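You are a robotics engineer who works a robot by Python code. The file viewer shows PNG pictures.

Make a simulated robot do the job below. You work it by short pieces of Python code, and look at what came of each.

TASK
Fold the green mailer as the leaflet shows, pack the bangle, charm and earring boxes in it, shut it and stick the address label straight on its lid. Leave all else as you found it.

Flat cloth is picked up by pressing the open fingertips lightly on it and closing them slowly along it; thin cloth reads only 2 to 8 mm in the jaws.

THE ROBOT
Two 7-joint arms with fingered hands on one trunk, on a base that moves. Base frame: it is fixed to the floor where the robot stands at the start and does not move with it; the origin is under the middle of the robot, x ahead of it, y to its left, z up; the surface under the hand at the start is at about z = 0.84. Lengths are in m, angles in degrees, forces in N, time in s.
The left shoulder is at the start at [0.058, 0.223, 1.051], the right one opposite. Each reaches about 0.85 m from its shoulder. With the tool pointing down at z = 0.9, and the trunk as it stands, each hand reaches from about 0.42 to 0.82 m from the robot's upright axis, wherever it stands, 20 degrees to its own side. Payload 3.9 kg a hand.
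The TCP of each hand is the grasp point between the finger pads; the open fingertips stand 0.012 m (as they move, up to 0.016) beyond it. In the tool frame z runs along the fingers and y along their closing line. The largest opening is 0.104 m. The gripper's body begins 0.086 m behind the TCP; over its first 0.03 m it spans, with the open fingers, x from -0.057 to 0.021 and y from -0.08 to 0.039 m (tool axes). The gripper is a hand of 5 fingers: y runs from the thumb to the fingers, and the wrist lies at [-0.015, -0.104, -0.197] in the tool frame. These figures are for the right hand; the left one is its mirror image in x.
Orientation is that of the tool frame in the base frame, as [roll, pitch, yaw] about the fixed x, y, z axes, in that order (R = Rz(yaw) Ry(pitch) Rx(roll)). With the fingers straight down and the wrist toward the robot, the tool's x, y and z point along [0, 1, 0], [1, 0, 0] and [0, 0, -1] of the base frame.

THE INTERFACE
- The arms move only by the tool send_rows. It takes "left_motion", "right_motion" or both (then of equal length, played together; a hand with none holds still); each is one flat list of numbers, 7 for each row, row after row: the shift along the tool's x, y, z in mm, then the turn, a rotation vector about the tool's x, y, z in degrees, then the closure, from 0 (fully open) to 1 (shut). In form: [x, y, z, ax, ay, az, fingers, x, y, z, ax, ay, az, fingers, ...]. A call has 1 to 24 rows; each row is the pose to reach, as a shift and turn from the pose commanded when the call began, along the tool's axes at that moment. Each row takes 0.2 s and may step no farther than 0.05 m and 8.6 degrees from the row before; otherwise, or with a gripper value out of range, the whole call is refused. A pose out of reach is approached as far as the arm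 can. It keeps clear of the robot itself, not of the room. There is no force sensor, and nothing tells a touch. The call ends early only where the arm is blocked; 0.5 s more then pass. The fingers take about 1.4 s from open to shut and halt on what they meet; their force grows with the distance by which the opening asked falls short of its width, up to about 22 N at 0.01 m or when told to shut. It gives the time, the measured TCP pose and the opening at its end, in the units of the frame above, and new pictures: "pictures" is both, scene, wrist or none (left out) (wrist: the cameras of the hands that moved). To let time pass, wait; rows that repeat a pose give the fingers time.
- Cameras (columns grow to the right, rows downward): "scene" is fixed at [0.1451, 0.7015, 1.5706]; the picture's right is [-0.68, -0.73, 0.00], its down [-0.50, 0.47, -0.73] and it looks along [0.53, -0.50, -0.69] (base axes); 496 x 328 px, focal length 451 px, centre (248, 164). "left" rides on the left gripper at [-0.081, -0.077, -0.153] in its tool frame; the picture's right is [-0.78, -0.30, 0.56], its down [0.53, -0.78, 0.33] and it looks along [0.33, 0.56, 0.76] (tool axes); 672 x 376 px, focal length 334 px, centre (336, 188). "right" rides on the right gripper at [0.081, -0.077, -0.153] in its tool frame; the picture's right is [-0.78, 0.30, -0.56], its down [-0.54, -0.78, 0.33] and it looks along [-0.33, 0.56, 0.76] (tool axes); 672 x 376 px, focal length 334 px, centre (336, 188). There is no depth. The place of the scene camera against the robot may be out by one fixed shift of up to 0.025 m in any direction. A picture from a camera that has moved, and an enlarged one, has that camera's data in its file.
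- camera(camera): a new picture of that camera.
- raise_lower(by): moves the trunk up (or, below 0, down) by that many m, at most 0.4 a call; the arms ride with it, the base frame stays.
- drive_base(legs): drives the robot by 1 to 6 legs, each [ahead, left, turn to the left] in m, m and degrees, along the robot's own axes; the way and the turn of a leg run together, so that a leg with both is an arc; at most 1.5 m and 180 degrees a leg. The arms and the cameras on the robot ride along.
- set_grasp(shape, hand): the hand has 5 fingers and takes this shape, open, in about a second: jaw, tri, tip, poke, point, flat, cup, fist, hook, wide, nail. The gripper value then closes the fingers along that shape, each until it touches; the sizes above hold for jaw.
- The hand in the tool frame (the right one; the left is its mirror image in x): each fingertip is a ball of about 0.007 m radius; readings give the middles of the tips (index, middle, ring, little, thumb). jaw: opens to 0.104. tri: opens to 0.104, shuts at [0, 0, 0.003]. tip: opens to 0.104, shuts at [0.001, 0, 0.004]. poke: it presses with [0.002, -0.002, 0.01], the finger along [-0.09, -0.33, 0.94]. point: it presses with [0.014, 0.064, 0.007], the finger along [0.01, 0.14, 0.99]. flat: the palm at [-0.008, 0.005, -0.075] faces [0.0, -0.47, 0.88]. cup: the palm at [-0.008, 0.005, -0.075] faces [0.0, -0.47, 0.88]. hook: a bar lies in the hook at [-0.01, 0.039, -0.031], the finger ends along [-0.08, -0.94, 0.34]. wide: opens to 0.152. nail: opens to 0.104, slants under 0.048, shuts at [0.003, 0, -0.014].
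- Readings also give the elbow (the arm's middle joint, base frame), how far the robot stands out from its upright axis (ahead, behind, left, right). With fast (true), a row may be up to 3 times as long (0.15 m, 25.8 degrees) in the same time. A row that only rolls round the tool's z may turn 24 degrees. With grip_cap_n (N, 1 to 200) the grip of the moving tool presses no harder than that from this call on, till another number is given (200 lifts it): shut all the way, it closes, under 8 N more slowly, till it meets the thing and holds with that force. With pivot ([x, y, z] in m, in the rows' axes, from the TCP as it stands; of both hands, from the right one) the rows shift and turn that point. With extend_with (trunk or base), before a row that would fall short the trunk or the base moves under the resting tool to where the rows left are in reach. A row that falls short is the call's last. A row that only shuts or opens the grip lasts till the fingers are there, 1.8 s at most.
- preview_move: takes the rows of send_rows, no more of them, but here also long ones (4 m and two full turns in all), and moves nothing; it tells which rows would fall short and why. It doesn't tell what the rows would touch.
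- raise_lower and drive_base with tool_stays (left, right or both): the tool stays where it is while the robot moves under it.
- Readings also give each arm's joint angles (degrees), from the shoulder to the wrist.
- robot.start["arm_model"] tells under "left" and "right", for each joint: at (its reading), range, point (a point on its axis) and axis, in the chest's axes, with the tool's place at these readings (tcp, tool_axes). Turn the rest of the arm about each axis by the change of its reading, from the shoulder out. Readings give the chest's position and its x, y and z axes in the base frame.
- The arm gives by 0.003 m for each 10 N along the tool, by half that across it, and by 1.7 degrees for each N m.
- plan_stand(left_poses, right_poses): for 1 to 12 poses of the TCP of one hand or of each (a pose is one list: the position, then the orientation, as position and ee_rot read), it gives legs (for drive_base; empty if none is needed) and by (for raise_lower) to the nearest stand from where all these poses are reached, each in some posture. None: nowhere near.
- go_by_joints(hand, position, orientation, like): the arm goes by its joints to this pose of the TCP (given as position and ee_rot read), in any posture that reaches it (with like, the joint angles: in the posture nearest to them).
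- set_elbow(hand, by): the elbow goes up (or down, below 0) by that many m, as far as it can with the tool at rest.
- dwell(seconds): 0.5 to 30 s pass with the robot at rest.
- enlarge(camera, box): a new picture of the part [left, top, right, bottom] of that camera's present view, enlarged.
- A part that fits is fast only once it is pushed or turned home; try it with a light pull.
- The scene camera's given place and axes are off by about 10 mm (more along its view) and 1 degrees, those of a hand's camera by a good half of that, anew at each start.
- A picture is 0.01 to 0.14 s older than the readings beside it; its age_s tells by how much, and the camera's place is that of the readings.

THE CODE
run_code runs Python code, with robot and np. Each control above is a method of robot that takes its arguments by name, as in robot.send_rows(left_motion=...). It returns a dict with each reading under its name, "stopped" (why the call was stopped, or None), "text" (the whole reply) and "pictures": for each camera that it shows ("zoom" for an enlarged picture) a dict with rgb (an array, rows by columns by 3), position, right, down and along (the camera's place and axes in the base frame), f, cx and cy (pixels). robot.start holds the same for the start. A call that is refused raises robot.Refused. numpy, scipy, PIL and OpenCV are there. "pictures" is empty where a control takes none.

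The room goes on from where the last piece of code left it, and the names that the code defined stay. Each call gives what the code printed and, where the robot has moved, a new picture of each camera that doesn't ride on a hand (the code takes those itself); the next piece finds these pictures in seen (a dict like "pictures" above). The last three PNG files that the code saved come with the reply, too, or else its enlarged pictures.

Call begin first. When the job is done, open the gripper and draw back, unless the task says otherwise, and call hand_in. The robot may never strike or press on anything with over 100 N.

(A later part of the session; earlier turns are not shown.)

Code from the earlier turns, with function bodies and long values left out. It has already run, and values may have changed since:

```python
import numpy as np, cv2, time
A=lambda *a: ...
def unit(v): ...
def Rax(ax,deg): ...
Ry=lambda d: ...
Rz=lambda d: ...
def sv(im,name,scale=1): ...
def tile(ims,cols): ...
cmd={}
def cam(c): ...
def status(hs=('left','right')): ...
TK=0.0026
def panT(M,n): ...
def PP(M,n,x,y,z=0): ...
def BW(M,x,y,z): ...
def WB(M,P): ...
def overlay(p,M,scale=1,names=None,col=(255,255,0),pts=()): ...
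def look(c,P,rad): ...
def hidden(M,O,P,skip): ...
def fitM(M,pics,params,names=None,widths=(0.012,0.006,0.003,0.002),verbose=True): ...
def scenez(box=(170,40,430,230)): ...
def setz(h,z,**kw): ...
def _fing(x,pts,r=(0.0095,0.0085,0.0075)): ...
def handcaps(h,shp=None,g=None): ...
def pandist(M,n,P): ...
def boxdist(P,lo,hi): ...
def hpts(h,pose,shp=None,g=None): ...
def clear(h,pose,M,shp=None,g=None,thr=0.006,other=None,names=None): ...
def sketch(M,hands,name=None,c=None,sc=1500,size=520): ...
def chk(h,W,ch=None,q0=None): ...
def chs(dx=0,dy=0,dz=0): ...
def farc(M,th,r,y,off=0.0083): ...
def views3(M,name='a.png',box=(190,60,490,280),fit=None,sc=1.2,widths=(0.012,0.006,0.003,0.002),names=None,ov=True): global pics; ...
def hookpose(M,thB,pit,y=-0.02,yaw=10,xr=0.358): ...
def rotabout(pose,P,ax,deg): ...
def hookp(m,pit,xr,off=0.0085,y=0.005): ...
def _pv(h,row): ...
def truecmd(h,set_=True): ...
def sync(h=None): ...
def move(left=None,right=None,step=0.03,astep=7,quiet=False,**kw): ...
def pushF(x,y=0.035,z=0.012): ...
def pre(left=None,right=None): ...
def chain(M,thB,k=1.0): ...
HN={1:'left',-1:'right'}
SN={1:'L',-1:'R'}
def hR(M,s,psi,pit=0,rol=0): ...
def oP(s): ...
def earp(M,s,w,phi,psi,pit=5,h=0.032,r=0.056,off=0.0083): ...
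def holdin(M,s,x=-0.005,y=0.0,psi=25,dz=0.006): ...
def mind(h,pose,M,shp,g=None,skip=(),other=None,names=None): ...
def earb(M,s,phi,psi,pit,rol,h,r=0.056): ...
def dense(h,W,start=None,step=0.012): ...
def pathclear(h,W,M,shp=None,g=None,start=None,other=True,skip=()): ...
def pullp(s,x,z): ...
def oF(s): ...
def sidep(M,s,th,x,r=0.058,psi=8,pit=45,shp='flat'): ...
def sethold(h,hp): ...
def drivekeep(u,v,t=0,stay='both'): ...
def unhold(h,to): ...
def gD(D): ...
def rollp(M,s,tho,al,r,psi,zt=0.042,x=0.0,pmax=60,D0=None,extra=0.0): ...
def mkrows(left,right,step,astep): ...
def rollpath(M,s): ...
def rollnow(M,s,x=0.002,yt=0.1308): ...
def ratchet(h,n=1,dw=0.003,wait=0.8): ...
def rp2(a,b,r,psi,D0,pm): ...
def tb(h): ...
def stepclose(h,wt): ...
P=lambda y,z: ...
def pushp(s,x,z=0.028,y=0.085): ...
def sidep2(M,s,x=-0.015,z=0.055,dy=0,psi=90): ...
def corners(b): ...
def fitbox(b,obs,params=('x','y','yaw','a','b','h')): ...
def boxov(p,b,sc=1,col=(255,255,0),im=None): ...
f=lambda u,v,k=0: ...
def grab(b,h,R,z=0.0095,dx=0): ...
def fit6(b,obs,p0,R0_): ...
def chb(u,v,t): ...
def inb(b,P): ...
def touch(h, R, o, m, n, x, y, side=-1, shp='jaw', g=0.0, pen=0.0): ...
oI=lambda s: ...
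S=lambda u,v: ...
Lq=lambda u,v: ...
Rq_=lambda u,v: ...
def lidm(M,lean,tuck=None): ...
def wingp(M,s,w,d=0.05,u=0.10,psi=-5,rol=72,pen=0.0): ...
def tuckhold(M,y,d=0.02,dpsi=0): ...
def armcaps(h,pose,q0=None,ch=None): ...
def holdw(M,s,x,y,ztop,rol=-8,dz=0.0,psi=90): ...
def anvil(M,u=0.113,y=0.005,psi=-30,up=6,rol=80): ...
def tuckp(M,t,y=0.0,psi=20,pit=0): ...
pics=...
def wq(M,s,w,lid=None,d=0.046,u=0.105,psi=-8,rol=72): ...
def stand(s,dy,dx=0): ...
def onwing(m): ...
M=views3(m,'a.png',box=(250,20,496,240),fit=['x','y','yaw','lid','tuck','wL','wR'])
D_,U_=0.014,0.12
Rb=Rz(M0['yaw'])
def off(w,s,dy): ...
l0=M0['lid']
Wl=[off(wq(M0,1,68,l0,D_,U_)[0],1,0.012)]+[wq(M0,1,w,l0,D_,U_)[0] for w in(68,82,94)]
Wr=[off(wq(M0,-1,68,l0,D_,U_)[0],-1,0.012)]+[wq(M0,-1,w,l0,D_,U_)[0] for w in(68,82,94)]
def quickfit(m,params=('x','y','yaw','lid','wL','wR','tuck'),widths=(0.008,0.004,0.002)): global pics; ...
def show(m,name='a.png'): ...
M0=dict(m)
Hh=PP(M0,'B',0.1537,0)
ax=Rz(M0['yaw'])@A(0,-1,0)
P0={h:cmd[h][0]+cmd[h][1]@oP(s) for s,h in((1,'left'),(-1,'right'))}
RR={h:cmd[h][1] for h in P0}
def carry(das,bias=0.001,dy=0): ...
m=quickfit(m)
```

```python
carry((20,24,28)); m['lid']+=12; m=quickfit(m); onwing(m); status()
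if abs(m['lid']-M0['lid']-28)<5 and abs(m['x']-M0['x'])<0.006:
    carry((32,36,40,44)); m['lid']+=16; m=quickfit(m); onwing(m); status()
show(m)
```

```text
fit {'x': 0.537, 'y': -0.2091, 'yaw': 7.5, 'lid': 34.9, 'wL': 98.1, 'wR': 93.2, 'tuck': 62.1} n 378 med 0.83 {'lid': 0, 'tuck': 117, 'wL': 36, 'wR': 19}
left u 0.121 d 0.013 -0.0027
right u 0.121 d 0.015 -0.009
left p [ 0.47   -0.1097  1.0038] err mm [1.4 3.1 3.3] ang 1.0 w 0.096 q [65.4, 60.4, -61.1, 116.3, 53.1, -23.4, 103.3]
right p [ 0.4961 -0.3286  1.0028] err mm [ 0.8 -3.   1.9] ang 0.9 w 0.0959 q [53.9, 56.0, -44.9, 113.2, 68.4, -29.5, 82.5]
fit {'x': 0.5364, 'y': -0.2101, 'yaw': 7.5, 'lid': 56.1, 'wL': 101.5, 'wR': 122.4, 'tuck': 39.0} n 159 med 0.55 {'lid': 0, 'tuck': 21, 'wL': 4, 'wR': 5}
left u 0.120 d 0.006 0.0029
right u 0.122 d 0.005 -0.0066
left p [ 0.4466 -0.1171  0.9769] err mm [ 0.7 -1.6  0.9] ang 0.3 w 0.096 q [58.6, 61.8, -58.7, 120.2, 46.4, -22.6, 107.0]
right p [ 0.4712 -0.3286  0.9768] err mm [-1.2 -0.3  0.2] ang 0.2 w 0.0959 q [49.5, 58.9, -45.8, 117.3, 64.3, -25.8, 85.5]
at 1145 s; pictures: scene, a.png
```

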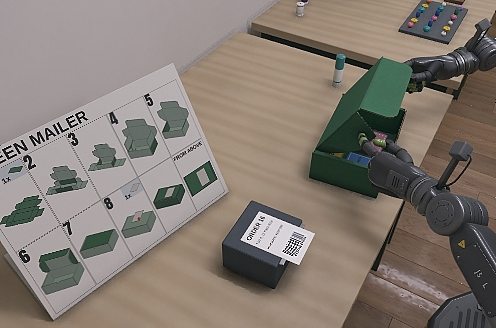

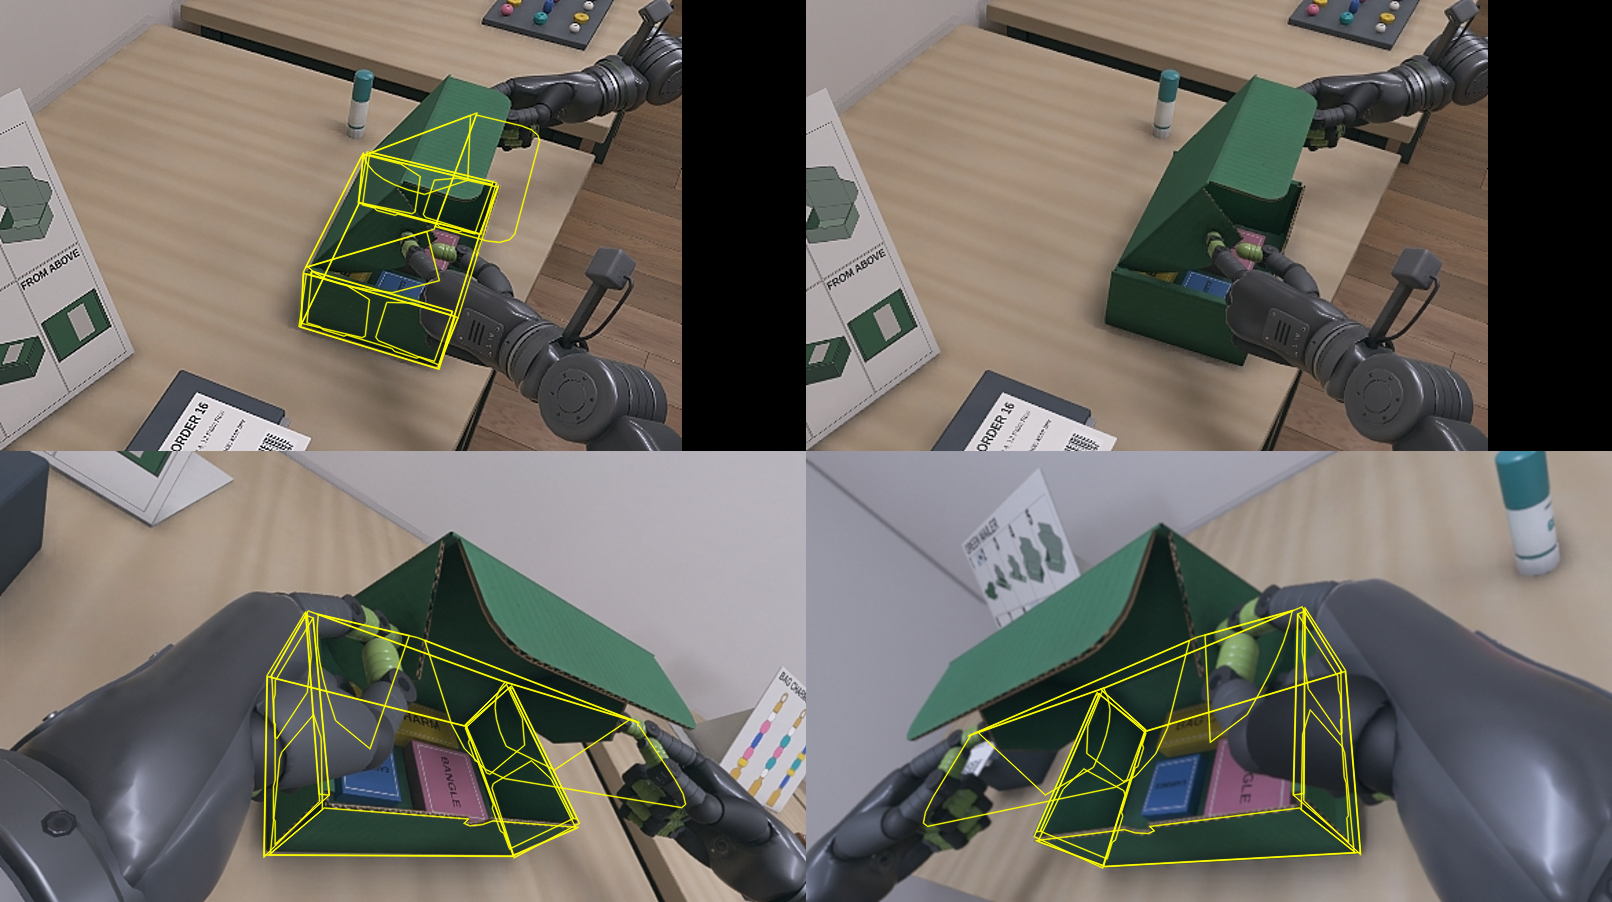

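```python
m.update(lid=34,wL=98,wR=98,tuck=65); m=fitM(m,pics,['x','y','yaw','lid','tuck','wL','wR','B'],widths=(0.008,0.004,0.002)); onwing(m)
z1=look('left',BW(m,0.055,-0.114,0.082),0.04); z2=look('right',BW(m,0.055,0.114,0.082),0.04); z3=look('scene',BW(m,0.05,0.114,0.082),0.05)
sv(tile([z1,z2,z3,overlay(pics[0],m,1.14)],2),'a.png',1.2)
```

```text
fit {'x': 0.5367, 'y': -0.2107, 'yaw': 7.4, 'lid': 25.2, 'tuck': 68.1, 'wL': 104.5, 'wR': 99.7, 'B': 93.0} n 417 med 0.69 {'B': 0, 'lid': 0, 'tuck': 117, 'wL': 51, 'wR': 29}
left u 0.103 d 0.045 -0.0082
right u 0.103 d 0.047 -0.0103
at 1145 s; pictures: a.png
```

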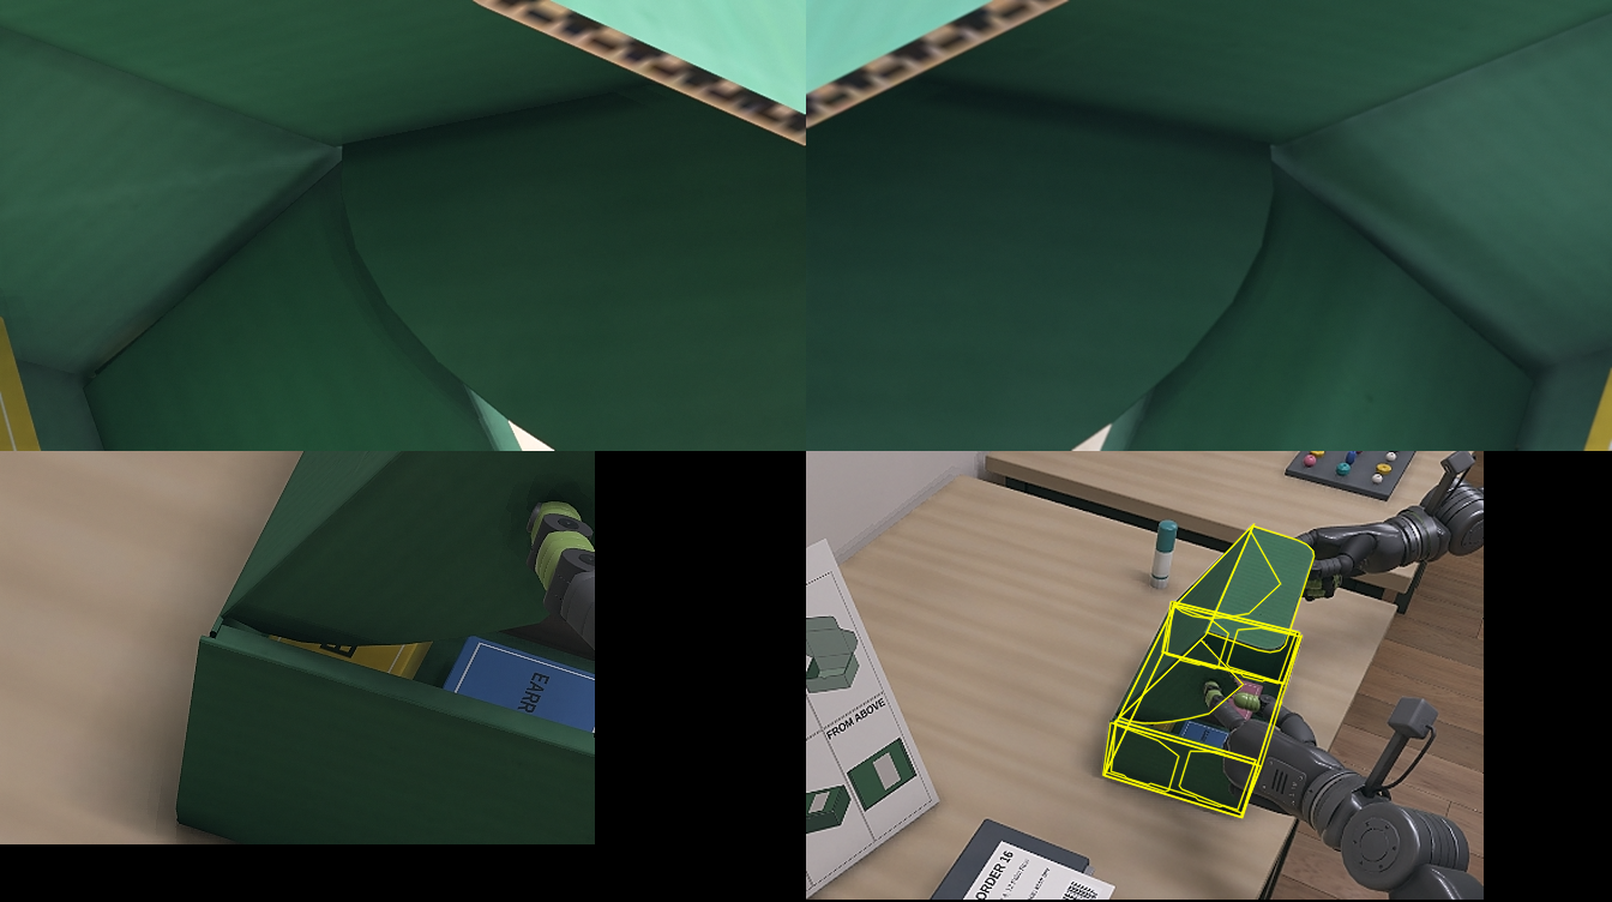

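```python
M0=dict(m); Rb=Rz(M0['yaw'])
move(left=[(cmd['left'][0]+Rb@A(0,d,0),None) for d in(0.012,0.03,0.05)],right=[(cmd['right'][0]+Rb@A(0,-d,0),None) for d in(0.012,0.03,0.05)],step=0.008)
m=dict(M0); m.update(wL=75,wR=75,B=88,lid=24)
M=views3(m,'a.png',box=(250,20,496,240),fit=['x','y','yaw','lid','tuck','wL','wR','B'])
```

```text
left p [ 0.4397 -0.0673  0.9749] err mm [ 0.3 -1.4 -1.1] ang 0.1 w 0.0001 q [65.1, 70.9, -67.4, 118.2, 65.1, -12.9, 92.0]
right p [ 0.4783 -0.3775  0.9766] err mm [-0.5  0.5 -0. ] ang 0.2 w 0.0002 q [49.6, 66.6, -46.8, 114.2, 87.1, -20.6, 65.8]
fit {'x': 0.5368, 'y': -0.2113, 'yaw': 7.3, 'lid': 21.1, 'tuck': 64.8, 'wL': 83.2, 'wR': 81.4, 'B': 89.5} n 457 med 0.75 {'B': 0, 'lid': 0, 'tuck': 108, 'wL': 56, 'wR': 36}
at 1147 s; pictures: scene, a.png
```

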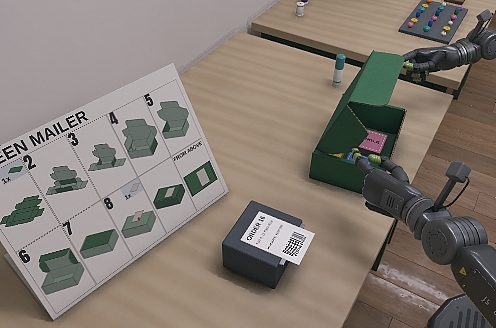

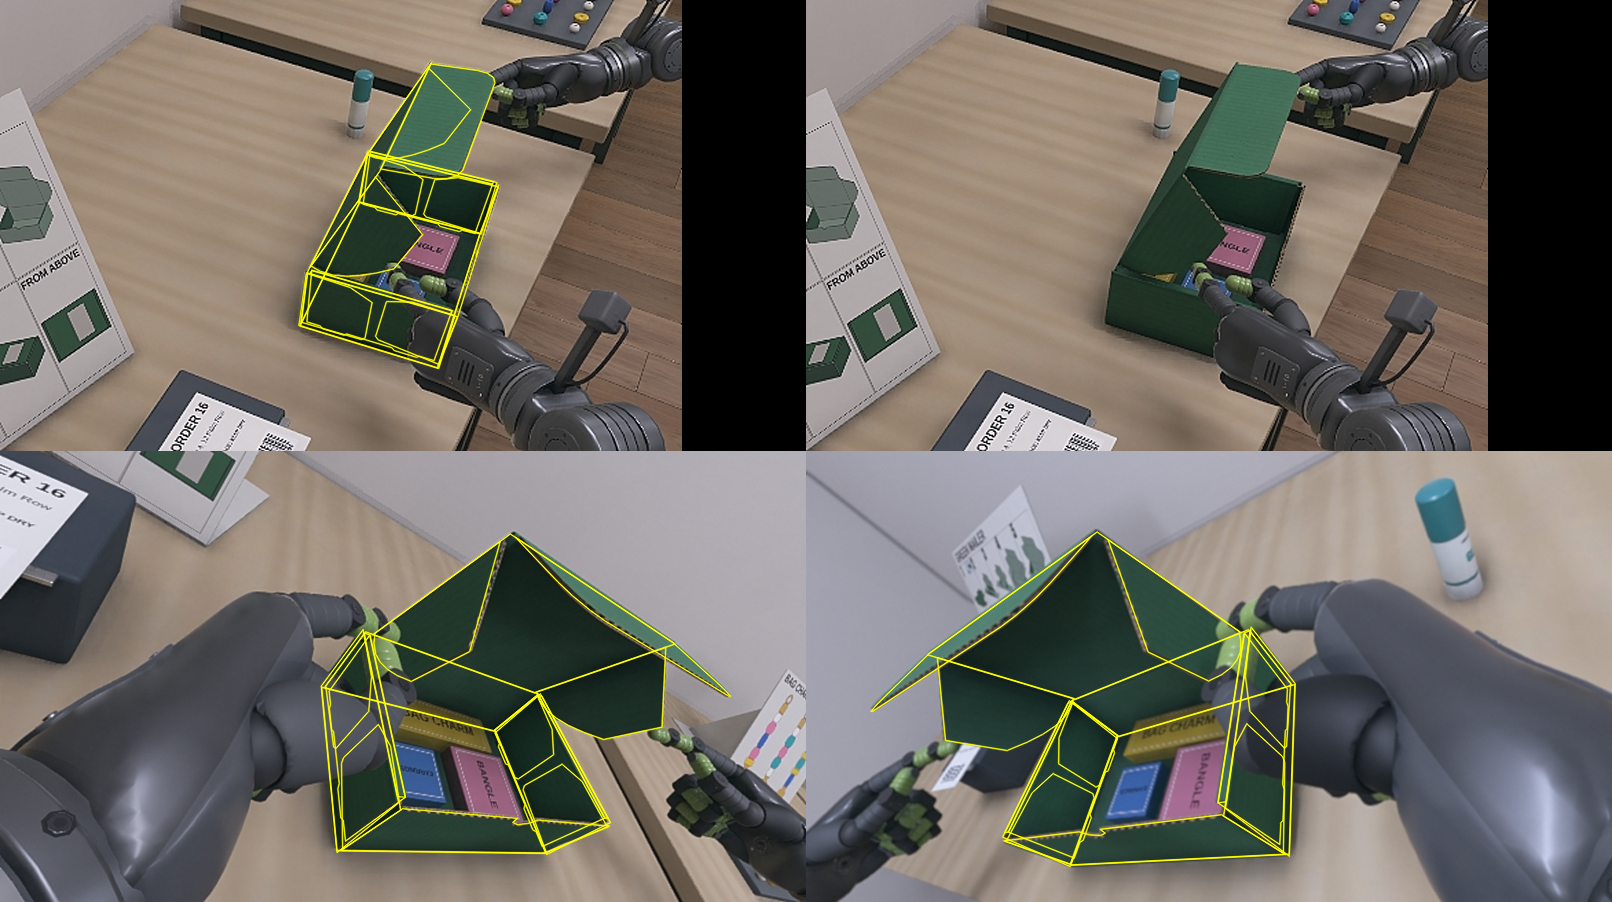

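```python
def hookq(M,s,w,phi,u,psi=-8,rol=82,gap=0.0,out=0.0,tilt=None):
    m=dict(M); m['w'+SN[s]]=w; m['lid']=180-m['B']-phi; h=HN[s]; Rb=Rz(M['yaw']); tilt=(90-phi)*0.7 if tilt is None else tilt
    R=Rb@Ry(-tilt)@Rb.T@hR(M,s,psi,0,rol)
    n=-panT(m,'lid')[0][:,2]; ey=Rb@A(0,s,0)
    p=PP(m,'lid',0.1537+u,s*0.092,-0.010)-R@oP(s)
    P_,r_,N_=hpts(h,(p,R),'point',0); ix=np.array([k.startswith('idx') for k in N_]); d=np.zeros(3)
    Rw,tw=panT(m,'w'+SN[s])
    for _ in range(25):
        Q=(P_+d-tw)@Rw; dd=Q[:,1]*s-0.111; ok=~ix&(dd>0.002)&(dd<0.068)&(Q[:,0]<0.295-dd*0.338)&(Q[:,0]>0.1537+dd)
        g=(-Q[:,2]-TK/2-r_)[ok]; k=np.argmin(g); d-=ey*g[k]*0.8; who=(N_[ok][k],round(float(dd[ok][k]),3))
        Rl,tl=panT(m,'lid'); Q=(P_+d-tl)@Rl; ok=ix&(Q[:,1]*s<0.113)
        d-=n*(-Q[:,2]-TK/2-r_)[ok].min()*0.8
    return (p+d+n*gap+ey*out,R),m,who
for s in(1,-1):
    h=HN[s]; Ws=[]
    for w,phi,u in((82,69.4,0.125),(93,69.4,0.125),(93,55,0.118),(93,40,0.11)):
        p,m,who=hookq(M,s,w,phi,u); Ws.append(p); print(w,phi,who,np.round(WB(M,p[0]+p[1]@oP(s)),3),clear(h,p,m,'point',0,thr=0.012))
    chk(h,Ws)
sketch(m,[hpts('right',p,'point',0)],'a.png',c=BW(M,0,-0.1,0.12),sc=1500,size=500);
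```

```text
82 69.4 (np.str_('mid1'), 0.059) [0.042 0.104 0.199] {'lid': 'idx2:0 idx1:1', 'wL': 'mid1:0 idx2:0 idx1:1'}
93 69.4 (np.str_('mid1'), 0.052) [0.046 0.093 0.201] {'lid': 'idx1:-0 idx2:4 th2:10', 'tuck': 'th2:12', 'wL': 'th2:-4 th1:-1 idx1:-0'}
93 55 (np.str_('th2'), 0.019) [0.019 0.098 0.182] {'lid': 'idx1:-0 idx2:2', 'wL': 'idx1:-0 th2:0 th1:1'}
93 40 (np.str_('th2'), 0.018) [-0.     0.098  0.158] {'lid': 'idx1:-0 idx2:2 th2:11', 'eFL': 'ring1:10 ring2:12', 'oL': 'ring1:3 ring2:4 lit1:9', 'sL': 'ring1:3 ring2:4 lit1:9', 'iL': 'ring1:7 ring2:9', 'wL': 'idx1:-0 th2:-0 th1:0'}
   [ 0.508 -0.118  1.011] [ 55.  51. -54. 105.  55.  -3.  87.] 
   [ 0.514 -0.128  1.013] [ 55.  49. -52. 104.  54.  -5.  87.] 
   [ 0.492 -0.126  0.985] [ 46.  49. -51. 104.  48.   7.  80.] 
   [ 0.482 -0.127  0.952] [ 43.  47. -54.  98.  41.  21.  75.] 
82 69.4 (np.str_('mid1'), 0.059) [ 0.042 -0.104  0.199] {'lid': 'idx2:0 idx1:1', 'wR': 'mid1:-0 idx2:0 idx1:1'}
93 69.4 (np.str_('mid1'), 0.052) [ 0.046 -0.093  0.201] {'lid': 'idx1:-0 idx2:4 th2:10', 'tuck': 'th2:12', 'wR': 'th2:-4 th1:-1 idx1:-0'}
93 55 (np.str_('th2'), 0.019) [ 0.019 -0.098  0.182] {'lid': 'idx1:-0 idx2:2', 'wR': 'idx1:-0 th2:-0 th1:1'}
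93 40 (np.str_('th2'), 0.018) [-0.    -0.098  0.158] {'lid': 'idx1:-0 idx2:2 th2:11', 'eFR': 'ring1:8 ring2:10', 'oR': 'ring1:3 ring2:4 lit1:9', 'sR': 'ring1:3 ring2:4 lit1:9', 'iR': 'ring1:7 ring2:9', 'wR': 'idx1:-0 th2:-0 th1:0', 'table': 'wrist:-6'}
   [ 0.533 -0.309  1.011] [ 47.  44. -39. 101.  97. -15.  38.] 
   [ 0.535 -0.298  1.013] [ 49.  43. -41. 100.  93. -14.  42.] 
   [ 0.515 -0.305  0.985] [ 32.  31. -22. 100. 106. -23.   7.] 
   [ 0.504 -0.306  0.952] [ 25.  19. -10.  95. 116. -36. -22.]
at 1147 s; pictures: a.png
```

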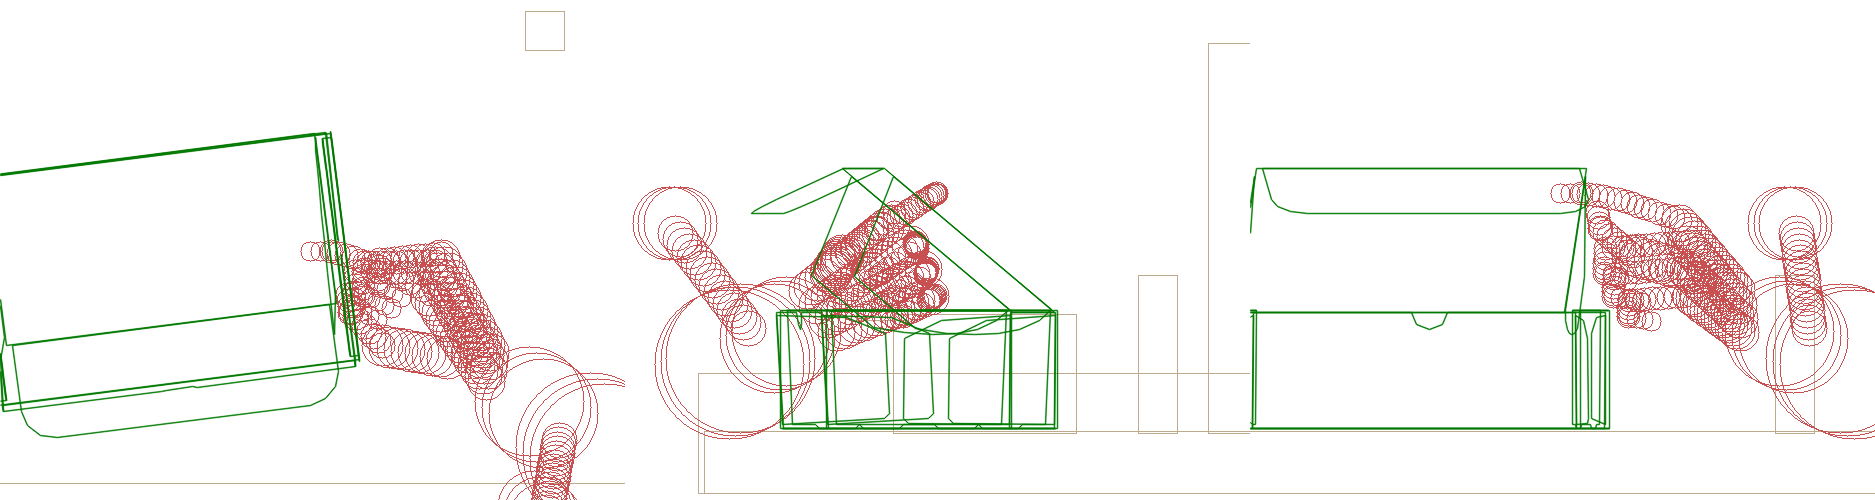

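```python
KW=dict(psi=-12,rol=84,tilt=0)
for s in(1,-1):
    h=HN[s]; Ws=[]
    for w,phi,u in((82,69.4,0.112),(93,69.4,0.112),(93,58,0.108),(93,46,0.102)):
        p,m,who=hookq(M,s,w,phi,u,**KW); Ws.append(p); print(w,phi,who,np.round(WB(M,p[0]+p[1]@oP(s)),3),clear(h,p,m,'point',0,thr=0.012))
    chk(h,Ws)
sketch(m,[hpts('right',p,'point',0)],'a.png',c=BW(M,0,-0.1,0.12),sc=1500,size=500);
```

```text
82 69.4 (np.str_('mid1'), 0.063) [0.045 0.11  0.187] {'lid': 'idx2:0 idx1:4', 'wL': 'mid1:-0 idx2:0 mid2:1'}
93 69.4 (np.str_('th2'), 0.02) [0.047 0.1   0.187] {'lid': 'idx1:-2 idx2:-1', 'wL': 'idx1:-2 idx2:-1 th2:0'}
93 58 (np.str_('th2'), 0.016) [0.028 0.1   0.175] {'lid': 'idx1:-2 idx2:-0 th2:9', 'wL': 'idx1:-2 idx2:-0 th2:-0'}
93 46 (np.str_('th2'), 0.015) [0.013 0.1   0.158] {'lid': 'idx1:-2 idx2:-0 th2:5', 'tuck': 'th1:11', 'wL': 'idx1:-2 idx2:-0 th2:-0'}
   [ 0.507 -0.117  1.014] [ 54.  51. -49. 110.  46. -19. 108.] 
   [ 0.51  -0.127  1.015] [ 54.  49. -48. 109.  44. -21. 109.] 
   [ 0.491 -0.129  1.003] [ 49.  49. -45. 113.  40. -22. 110.] 
   [ 0.476 -0.131  0.986] [ 43.  50. -43. 115.  36. -21. 111.] 
82 69.4 (np.str_('mid1'), 0.063) [ 0.045 -0.11   0.187] {'lid': 'idx2:-0 idx1:4', 'wR': 'mid1:-0 idx2:0 mid2:1'}
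93 69.4 (np.str_('th2'), 0.02) [ 0.047 -0.1    0.187] {'lid': 'idx1:-2 idx2:-1', 'wR': 'idx1:-2 idx2:-1 th2:0'}
93 58 (np.str_('th2'), 0.016) [ 0.028 -0.1    0.175] {'lid': 'idx1:-2 idx2:-0 th2:9', 'wR': 'idx1:-2 idx2:-0 th2:-0'}
93 46 (np.str_('th2'), 0.015) [ 0.013 -0.1    0.158] {'lid': 'idx1:-2 idx2:-0 th2:5', 'tuck': 'th1:11', 'wR': 'idx1:-2 idx2:-0 th2:-0'}
   [ 0.532 -0.31   1.014] [ 50.  46. -40. 106.  65. -23.  84.] 
   [ 0.532 -0.3    1.015] [ 49.  44. -40. 106.  62. -25.  86.] 
   [ 0.513 -0.302  1.003] [ 45.  45. -38. 110.  58. -24.  88.] 
   [ 0.498 -0.305  0.986] [ 41.  46. -37. 112.  56. -23.  89.]
at 1147 s; pictures: a.png
```

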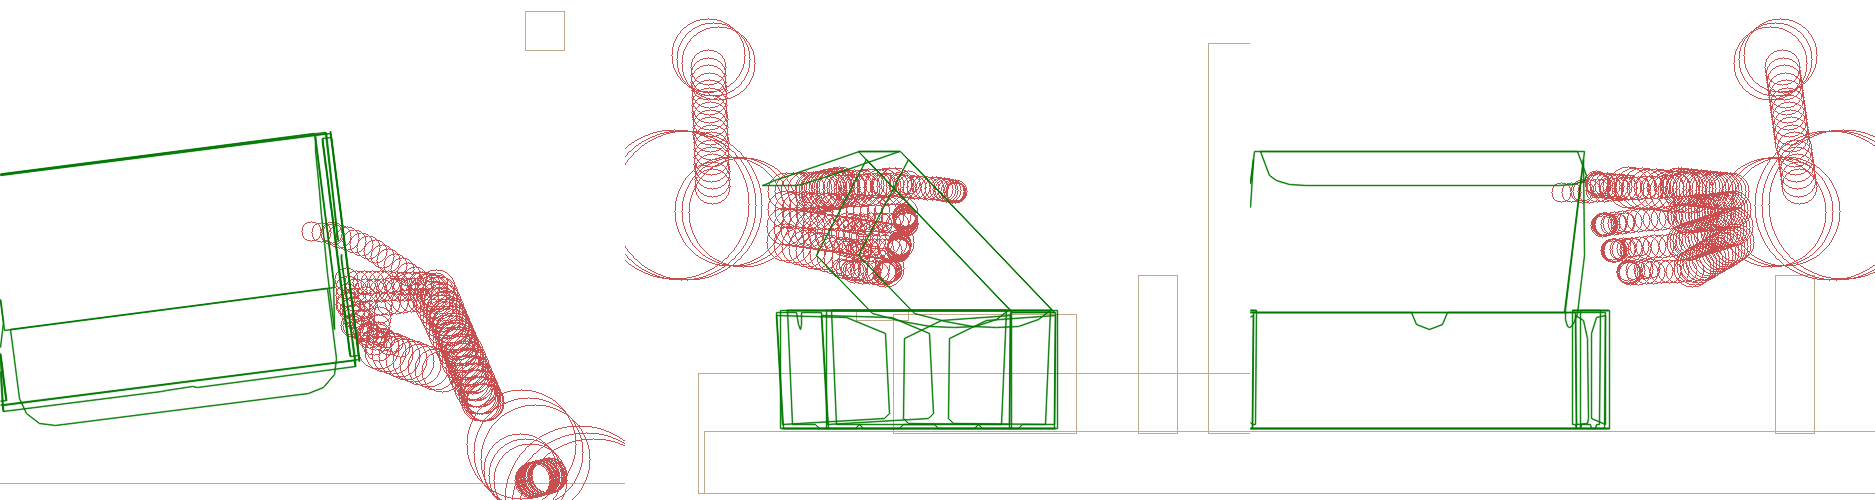

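```python
KW=dict(psi=-7,rol=88,tilt=0); M0=dict(M); ph0=180-M['B']-M['lid']
W={}
for s in(1,-1):
    h=HN[s]
    W[h]=[hookq(M0,s,82,ph0,0.112,gap=-0.02,out=0.05,**KW)[0],hookq(M0,s,82,ph0,0.112,gap=0.005,out=0.035,**KW)[0],hookq(M0,s,82,ph0,0.112,gap=0.005,out=0.004,**KW)[0]]
    pathclear(h,W[h],M0); p,m,who=hookq(M0,s,91,ph0,0.112,**KW); print(who,np.round(WB(M,p[0]+p[1]@oP(s)),3),clear(h,p,m,'point',0,thr=0.006))
pre(**W); move(**W,step=0.015)
move(left=hookq(M0,1,91,ph0,0.112,gap=0.001,**KW)[0],right=hookq(M0,-1,91,ph0,0.112,gap=0.001,**KW)[0],step=0.003)
m=dict(M0); m.update(wL=88,wR=88); m=quickfit(m); show(m)
```

```text
path clearance 5.8 mm wL mid1
(np.str_('th2'), 0.018) [0.048 0.097 0.188] {'lid': 'idx1:-0 idx2:2', 'wL': 'idx1:-0 th2:-0 th1:0'}
path clearance 4.1 mm wR mid1
(np.str_('th2'), 0.018) [ 0.048 -0.097  0.188] {'lid': 'idx1:-0 idx2:2', 'wR': 'idx1:-0 th2:-0 th1:0'}
left p [ 0.5113 -0.1113  1.015 ] err mm [ 0.1  1.  -1.3] ang 0.2 w 0.0001 q [79.3, 57.2, -83.5, 104.4, 116.3, 4.7, 51.7]
right p [ 0.5382 -0.3144  1.0167] err mm [ 1.2 -0.8  0.4] ang 0.3 w 0.0002 q [54.7, 49.3, -47.7, 100.2, 100.0, -16.4, 55.2]
left p [ 0.5102 -0.1247  1.0156] err mm [-1.1 -0.  -0.1] ang 0.2 w 0.096 q [85.5, 56.1, -91.6, 105.6, 121.9, 9.1, 48.6]
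right p [ 0.5332 -0.3027  1.0171] err mm [-0.7 -1.1  1.4] ang 0.2 w 0.0002 q [57.8, 49.9, -52.7, 101.6, 94.2, -13.1, 62.6]
fit {'x': 0.5368, 'y': -0.2104, 'yaw': 7.3, 'lid': 21.4, 'wL': 87.6, 'wR': 91.0, 'tuck': 64.5} n 319 med 0.83 {'lid': 0, 'tuck': 113, 'wL': 29, 'wR': 22}
at 1152 s; pictures: scene, a.png
```

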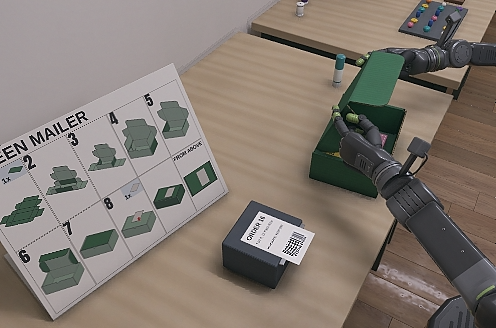

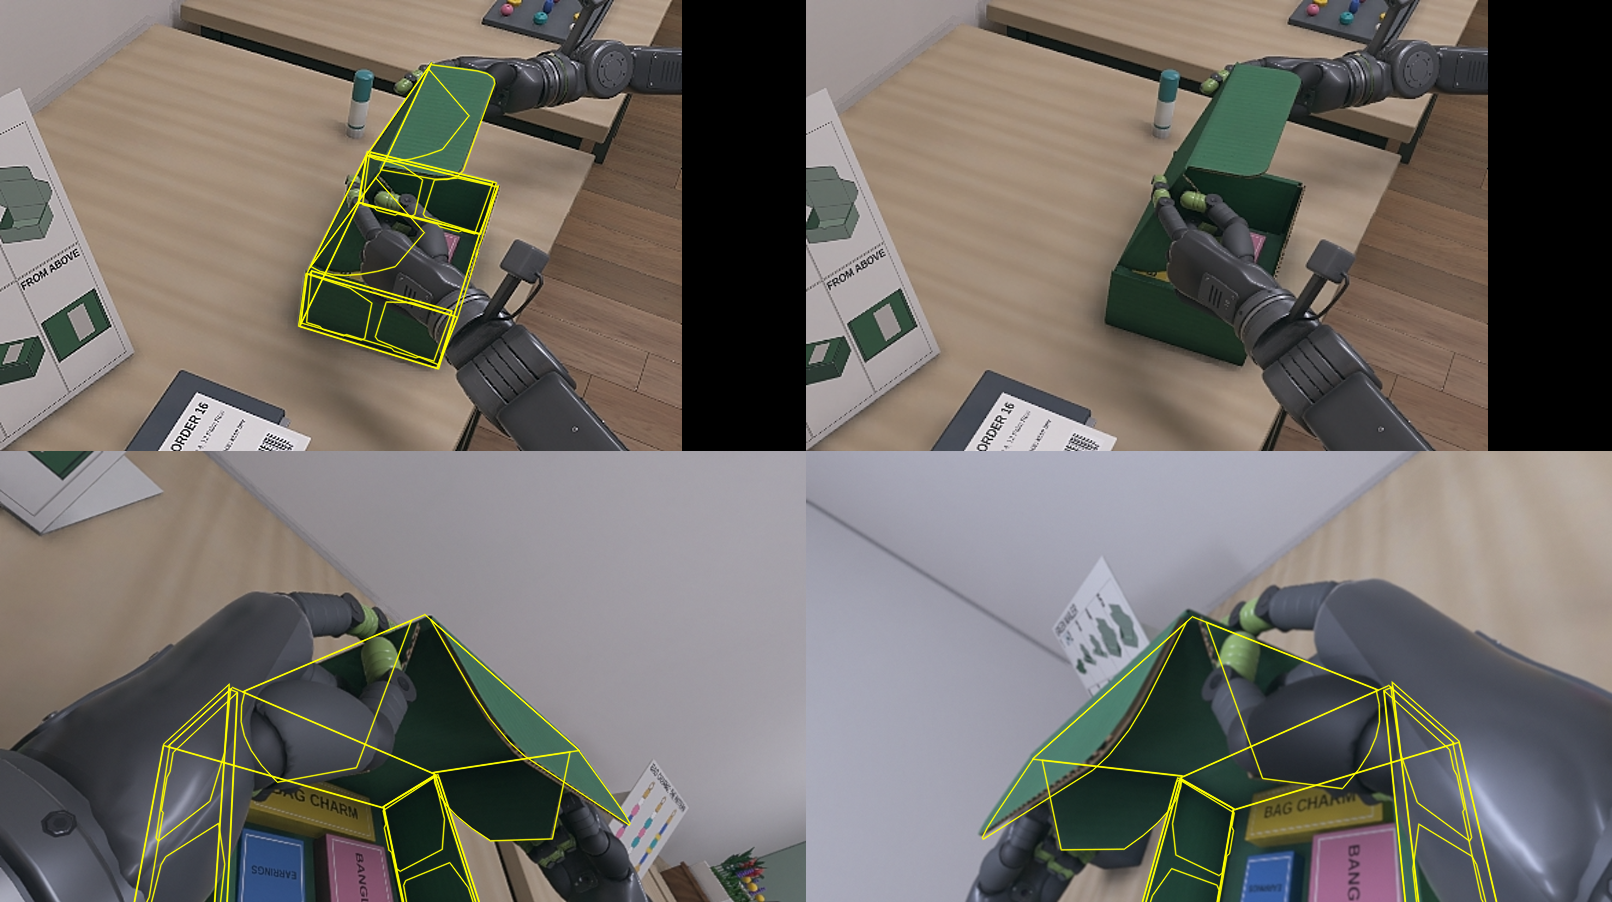

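```python
def carry2(seq):
    move(left=[hookq(M0,1,92,ph,u,out=-0.001,**KW)[0] for ph,u in seq],right=[hookq(M0,-1,92,ph,u,out=0.0,**KW)[0] for ph,u in seq],step=0.004,quiet=True)
carry2([(69,0.112),(65,0.1105),(61,0.109),(57,0.1075)]); m['lid']=31; m=quickfit(m); status()
if abs(180-m['B']-m['lid']-57)<7 and abs(m['x']-M0['x'])<0.008 and min(m['wL'],m['wR'])>86:
    carry2([(53,0.106),(49,0.104),(45,0.102)]); m['lid']+=12; m=quickfit(m); status()
show(m)
```

```text
fit {'x': 0.5354, 'y': -0.2107, 'yaw': 7.3, 'lid': 32.5, 'wL': 94.1, 'wR': 92.3, 'tuck': 63.4} n 311 med 0.74 {'lid': 0, 'tuck': 117, 'wL': 29, 'wR': 17}
left p [ 0.49   -0.1285  1.0031] err mm [-0.4 -0.1  0.3] ang 0.3 w 0.0001 q [85.0, 58.1, -94.1, 109.7, 122.6, 12.7, 46.5]
right p [ 0.5122 -0.3041  1.0031] err mm [-0.5  0.   0.3] ang 0.1 w 0.0002 q [55.4, 52.9, -54.0, 106.0, 88.3, -9.6, 68.3]
fit {'x': 0.5347, 'y': -0.2104, 'yaw': 7.3, 'lid': 43.2, 'wL': 100.0, 'wR': 90.3, 'tuck': 64.6} n 272 med 0.69 {'lid': 0, 'tuck': 117, 'wL': 11, 'wR': 7}
left p [ 0.4742 -0.1308  0.9874] err mm [-1.  -0.6  0.9] ang 0.6 w 0.0958 q [82.5, 59.0, -94.5, 112.0, 121.0, 15.3, 45.7]
right p [ 0.4973 -0.3072  0.9866] err mm [-0.3 -1.   0.1] ang 0.2 w 0.096 q [52.3, 54.3, -54.3, 108.1, 87.3, -7.1, 67.8]
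at 1156 s; pictures: scene, a.png
```

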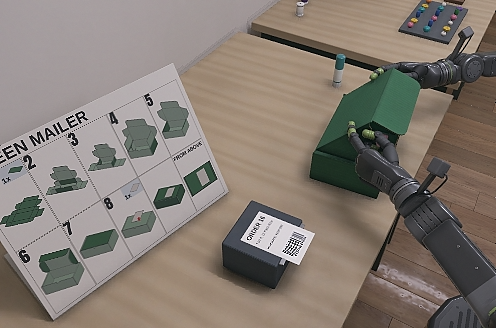

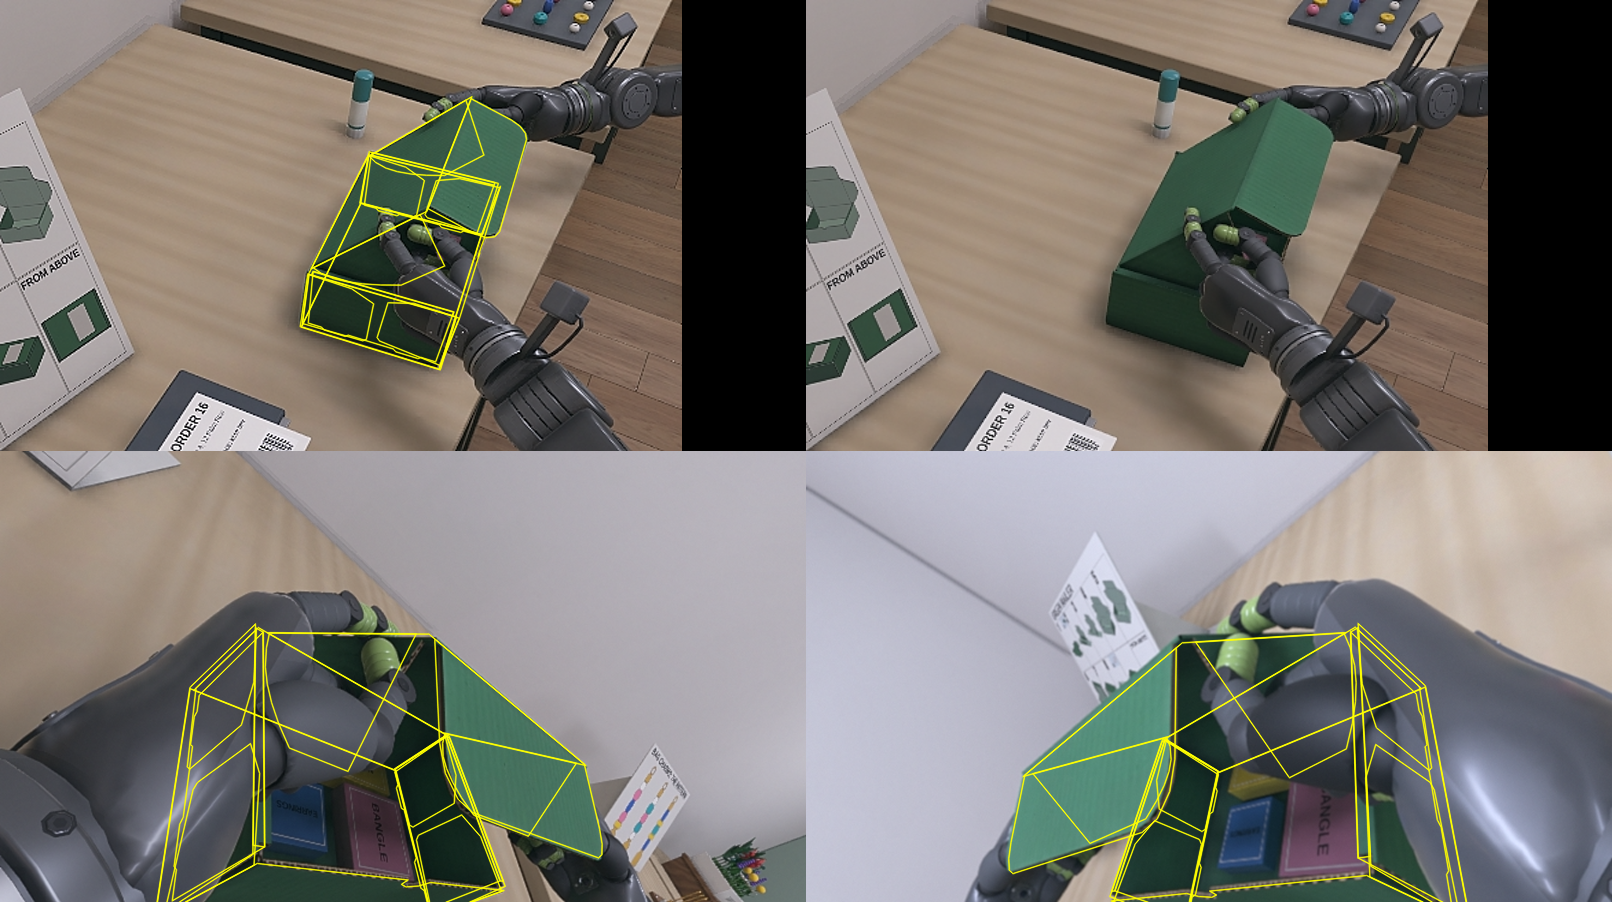

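```python
import inspect
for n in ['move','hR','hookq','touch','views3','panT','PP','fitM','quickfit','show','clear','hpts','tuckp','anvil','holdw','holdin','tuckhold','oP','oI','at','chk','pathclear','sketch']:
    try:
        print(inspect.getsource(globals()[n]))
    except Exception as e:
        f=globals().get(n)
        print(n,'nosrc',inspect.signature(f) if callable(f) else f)
print(M);print(m);print(KW)
status()
```

```text
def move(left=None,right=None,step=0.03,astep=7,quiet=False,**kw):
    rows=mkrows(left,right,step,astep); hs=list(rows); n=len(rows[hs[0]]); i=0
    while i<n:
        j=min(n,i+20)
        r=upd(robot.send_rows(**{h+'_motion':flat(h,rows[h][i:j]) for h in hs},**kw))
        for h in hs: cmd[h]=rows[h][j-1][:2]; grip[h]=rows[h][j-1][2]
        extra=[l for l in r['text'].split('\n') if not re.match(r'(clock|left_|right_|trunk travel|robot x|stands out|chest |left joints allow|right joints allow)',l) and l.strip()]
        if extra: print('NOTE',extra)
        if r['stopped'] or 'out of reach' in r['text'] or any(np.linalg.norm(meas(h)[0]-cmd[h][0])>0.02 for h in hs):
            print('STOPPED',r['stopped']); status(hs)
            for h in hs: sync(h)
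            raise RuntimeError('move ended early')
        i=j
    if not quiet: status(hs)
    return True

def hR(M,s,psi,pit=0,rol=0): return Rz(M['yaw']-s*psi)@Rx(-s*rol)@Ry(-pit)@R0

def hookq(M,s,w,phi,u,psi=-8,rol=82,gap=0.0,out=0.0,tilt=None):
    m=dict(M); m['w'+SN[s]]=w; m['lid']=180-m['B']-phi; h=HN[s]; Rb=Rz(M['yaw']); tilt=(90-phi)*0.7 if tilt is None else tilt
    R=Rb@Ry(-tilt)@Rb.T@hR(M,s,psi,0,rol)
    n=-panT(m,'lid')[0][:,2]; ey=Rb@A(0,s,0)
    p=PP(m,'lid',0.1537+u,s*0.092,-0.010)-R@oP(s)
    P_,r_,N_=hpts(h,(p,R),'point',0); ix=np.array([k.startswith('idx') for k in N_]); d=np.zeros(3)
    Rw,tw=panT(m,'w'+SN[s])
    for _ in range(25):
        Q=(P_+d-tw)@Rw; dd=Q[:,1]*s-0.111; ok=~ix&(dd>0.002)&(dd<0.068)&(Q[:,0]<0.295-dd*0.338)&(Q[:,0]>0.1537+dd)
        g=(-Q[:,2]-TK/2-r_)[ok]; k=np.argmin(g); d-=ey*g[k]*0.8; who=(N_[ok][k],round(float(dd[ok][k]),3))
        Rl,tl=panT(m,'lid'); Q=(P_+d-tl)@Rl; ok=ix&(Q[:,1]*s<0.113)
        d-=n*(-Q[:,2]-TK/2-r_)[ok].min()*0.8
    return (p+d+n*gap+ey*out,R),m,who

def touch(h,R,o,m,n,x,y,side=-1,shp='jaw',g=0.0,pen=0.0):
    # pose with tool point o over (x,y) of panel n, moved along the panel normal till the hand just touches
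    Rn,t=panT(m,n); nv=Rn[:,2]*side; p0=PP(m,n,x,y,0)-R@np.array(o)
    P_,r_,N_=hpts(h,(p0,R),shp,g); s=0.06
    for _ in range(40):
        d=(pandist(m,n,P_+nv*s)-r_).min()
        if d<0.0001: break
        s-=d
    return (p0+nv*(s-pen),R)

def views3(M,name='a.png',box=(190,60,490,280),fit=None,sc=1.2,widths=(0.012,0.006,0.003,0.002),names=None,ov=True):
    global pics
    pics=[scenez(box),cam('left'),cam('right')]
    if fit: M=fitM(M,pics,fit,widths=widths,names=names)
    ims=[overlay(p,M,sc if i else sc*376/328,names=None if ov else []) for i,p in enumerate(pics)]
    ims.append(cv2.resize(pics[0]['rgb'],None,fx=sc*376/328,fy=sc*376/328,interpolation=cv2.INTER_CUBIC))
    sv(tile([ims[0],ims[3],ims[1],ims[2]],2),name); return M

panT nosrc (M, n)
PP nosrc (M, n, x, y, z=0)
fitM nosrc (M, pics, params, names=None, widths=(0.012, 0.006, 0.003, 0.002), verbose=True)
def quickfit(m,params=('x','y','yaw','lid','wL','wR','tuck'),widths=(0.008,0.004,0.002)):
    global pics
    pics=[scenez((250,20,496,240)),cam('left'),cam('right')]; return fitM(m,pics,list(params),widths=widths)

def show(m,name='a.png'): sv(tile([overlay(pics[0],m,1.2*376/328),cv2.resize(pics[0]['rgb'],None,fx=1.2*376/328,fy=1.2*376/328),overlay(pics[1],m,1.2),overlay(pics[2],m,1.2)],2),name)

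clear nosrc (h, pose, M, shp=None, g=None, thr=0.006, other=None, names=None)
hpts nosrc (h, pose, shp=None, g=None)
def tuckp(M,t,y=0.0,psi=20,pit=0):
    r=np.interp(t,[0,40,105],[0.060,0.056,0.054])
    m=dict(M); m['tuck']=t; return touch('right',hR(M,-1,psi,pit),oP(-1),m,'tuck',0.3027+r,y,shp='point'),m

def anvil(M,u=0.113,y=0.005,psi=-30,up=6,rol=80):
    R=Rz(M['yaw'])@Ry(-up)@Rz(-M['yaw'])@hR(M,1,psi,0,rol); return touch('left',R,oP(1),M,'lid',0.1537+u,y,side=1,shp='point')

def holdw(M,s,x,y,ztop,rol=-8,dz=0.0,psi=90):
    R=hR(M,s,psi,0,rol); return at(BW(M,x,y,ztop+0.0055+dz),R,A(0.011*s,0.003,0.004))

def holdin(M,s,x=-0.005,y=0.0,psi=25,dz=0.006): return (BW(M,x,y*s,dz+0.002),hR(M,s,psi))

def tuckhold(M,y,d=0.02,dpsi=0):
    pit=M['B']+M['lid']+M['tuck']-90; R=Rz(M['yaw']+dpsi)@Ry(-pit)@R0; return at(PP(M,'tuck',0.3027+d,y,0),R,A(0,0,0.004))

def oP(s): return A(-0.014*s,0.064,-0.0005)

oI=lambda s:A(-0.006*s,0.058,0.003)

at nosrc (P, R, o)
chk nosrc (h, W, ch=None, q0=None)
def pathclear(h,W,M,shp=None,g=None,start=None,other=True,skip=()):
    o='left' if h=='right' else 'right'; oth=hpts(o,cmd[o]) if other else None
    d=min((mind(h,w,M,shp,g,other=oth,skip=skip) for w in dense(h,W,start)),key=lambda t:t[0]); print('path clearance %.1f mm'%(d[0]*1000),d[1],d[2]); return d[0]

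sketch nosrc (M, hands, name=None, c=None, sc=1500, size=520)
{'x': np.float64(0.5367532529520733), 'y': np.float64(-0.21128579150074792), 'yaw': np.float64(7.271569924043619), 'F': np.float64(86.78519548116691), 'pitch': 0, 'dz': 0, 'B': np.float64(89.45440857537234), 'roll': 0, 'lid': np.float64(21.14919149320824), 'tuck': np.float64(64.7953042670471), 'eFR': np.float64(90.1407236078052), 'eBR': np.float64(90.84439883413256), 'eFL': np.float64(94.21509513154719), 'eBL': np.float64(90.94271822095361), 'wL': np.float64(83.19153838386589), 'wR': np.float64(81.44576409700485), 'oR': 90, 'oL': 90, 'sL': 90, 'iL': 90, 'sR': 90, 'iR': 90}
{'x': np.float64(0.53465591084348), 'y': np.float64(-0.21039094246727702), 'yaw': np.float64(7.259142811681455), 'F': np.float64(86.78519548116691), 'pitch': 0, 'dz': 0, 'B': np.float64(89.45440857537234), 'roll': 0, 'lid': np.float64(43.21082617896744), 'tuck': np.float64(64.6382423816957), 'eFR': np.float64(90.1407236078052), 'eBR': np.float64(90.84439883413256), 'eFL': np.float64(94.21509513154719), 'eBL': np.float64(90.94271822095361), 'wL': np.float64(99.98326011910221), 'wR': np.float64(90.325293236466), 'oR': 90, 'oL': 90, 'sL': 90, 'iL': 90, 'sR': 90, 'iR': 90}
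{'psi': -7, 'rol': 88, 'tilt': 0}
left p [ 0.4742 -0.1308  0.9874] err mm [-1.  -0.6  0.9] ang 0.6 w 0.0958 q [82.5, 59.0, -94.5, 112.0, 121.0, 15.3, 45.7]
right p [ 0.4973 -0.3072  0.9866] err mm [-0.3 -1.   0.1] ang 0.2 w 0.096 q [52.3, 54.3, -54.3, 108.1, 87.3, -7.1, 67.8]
at 1156 s; pictures: none, as the robot has not moved
```

```python
m=views3(m,'a.png',box=(250,20,496,240))
p=cam('scene'); sv(cv2.resize(p['rgb'],None,fx=2.5,fy=2.5,interpolation=cv2.INTER_CUBIC),'b.png')
```

```text
at 1156 s; pictures: a.png, b.png
```

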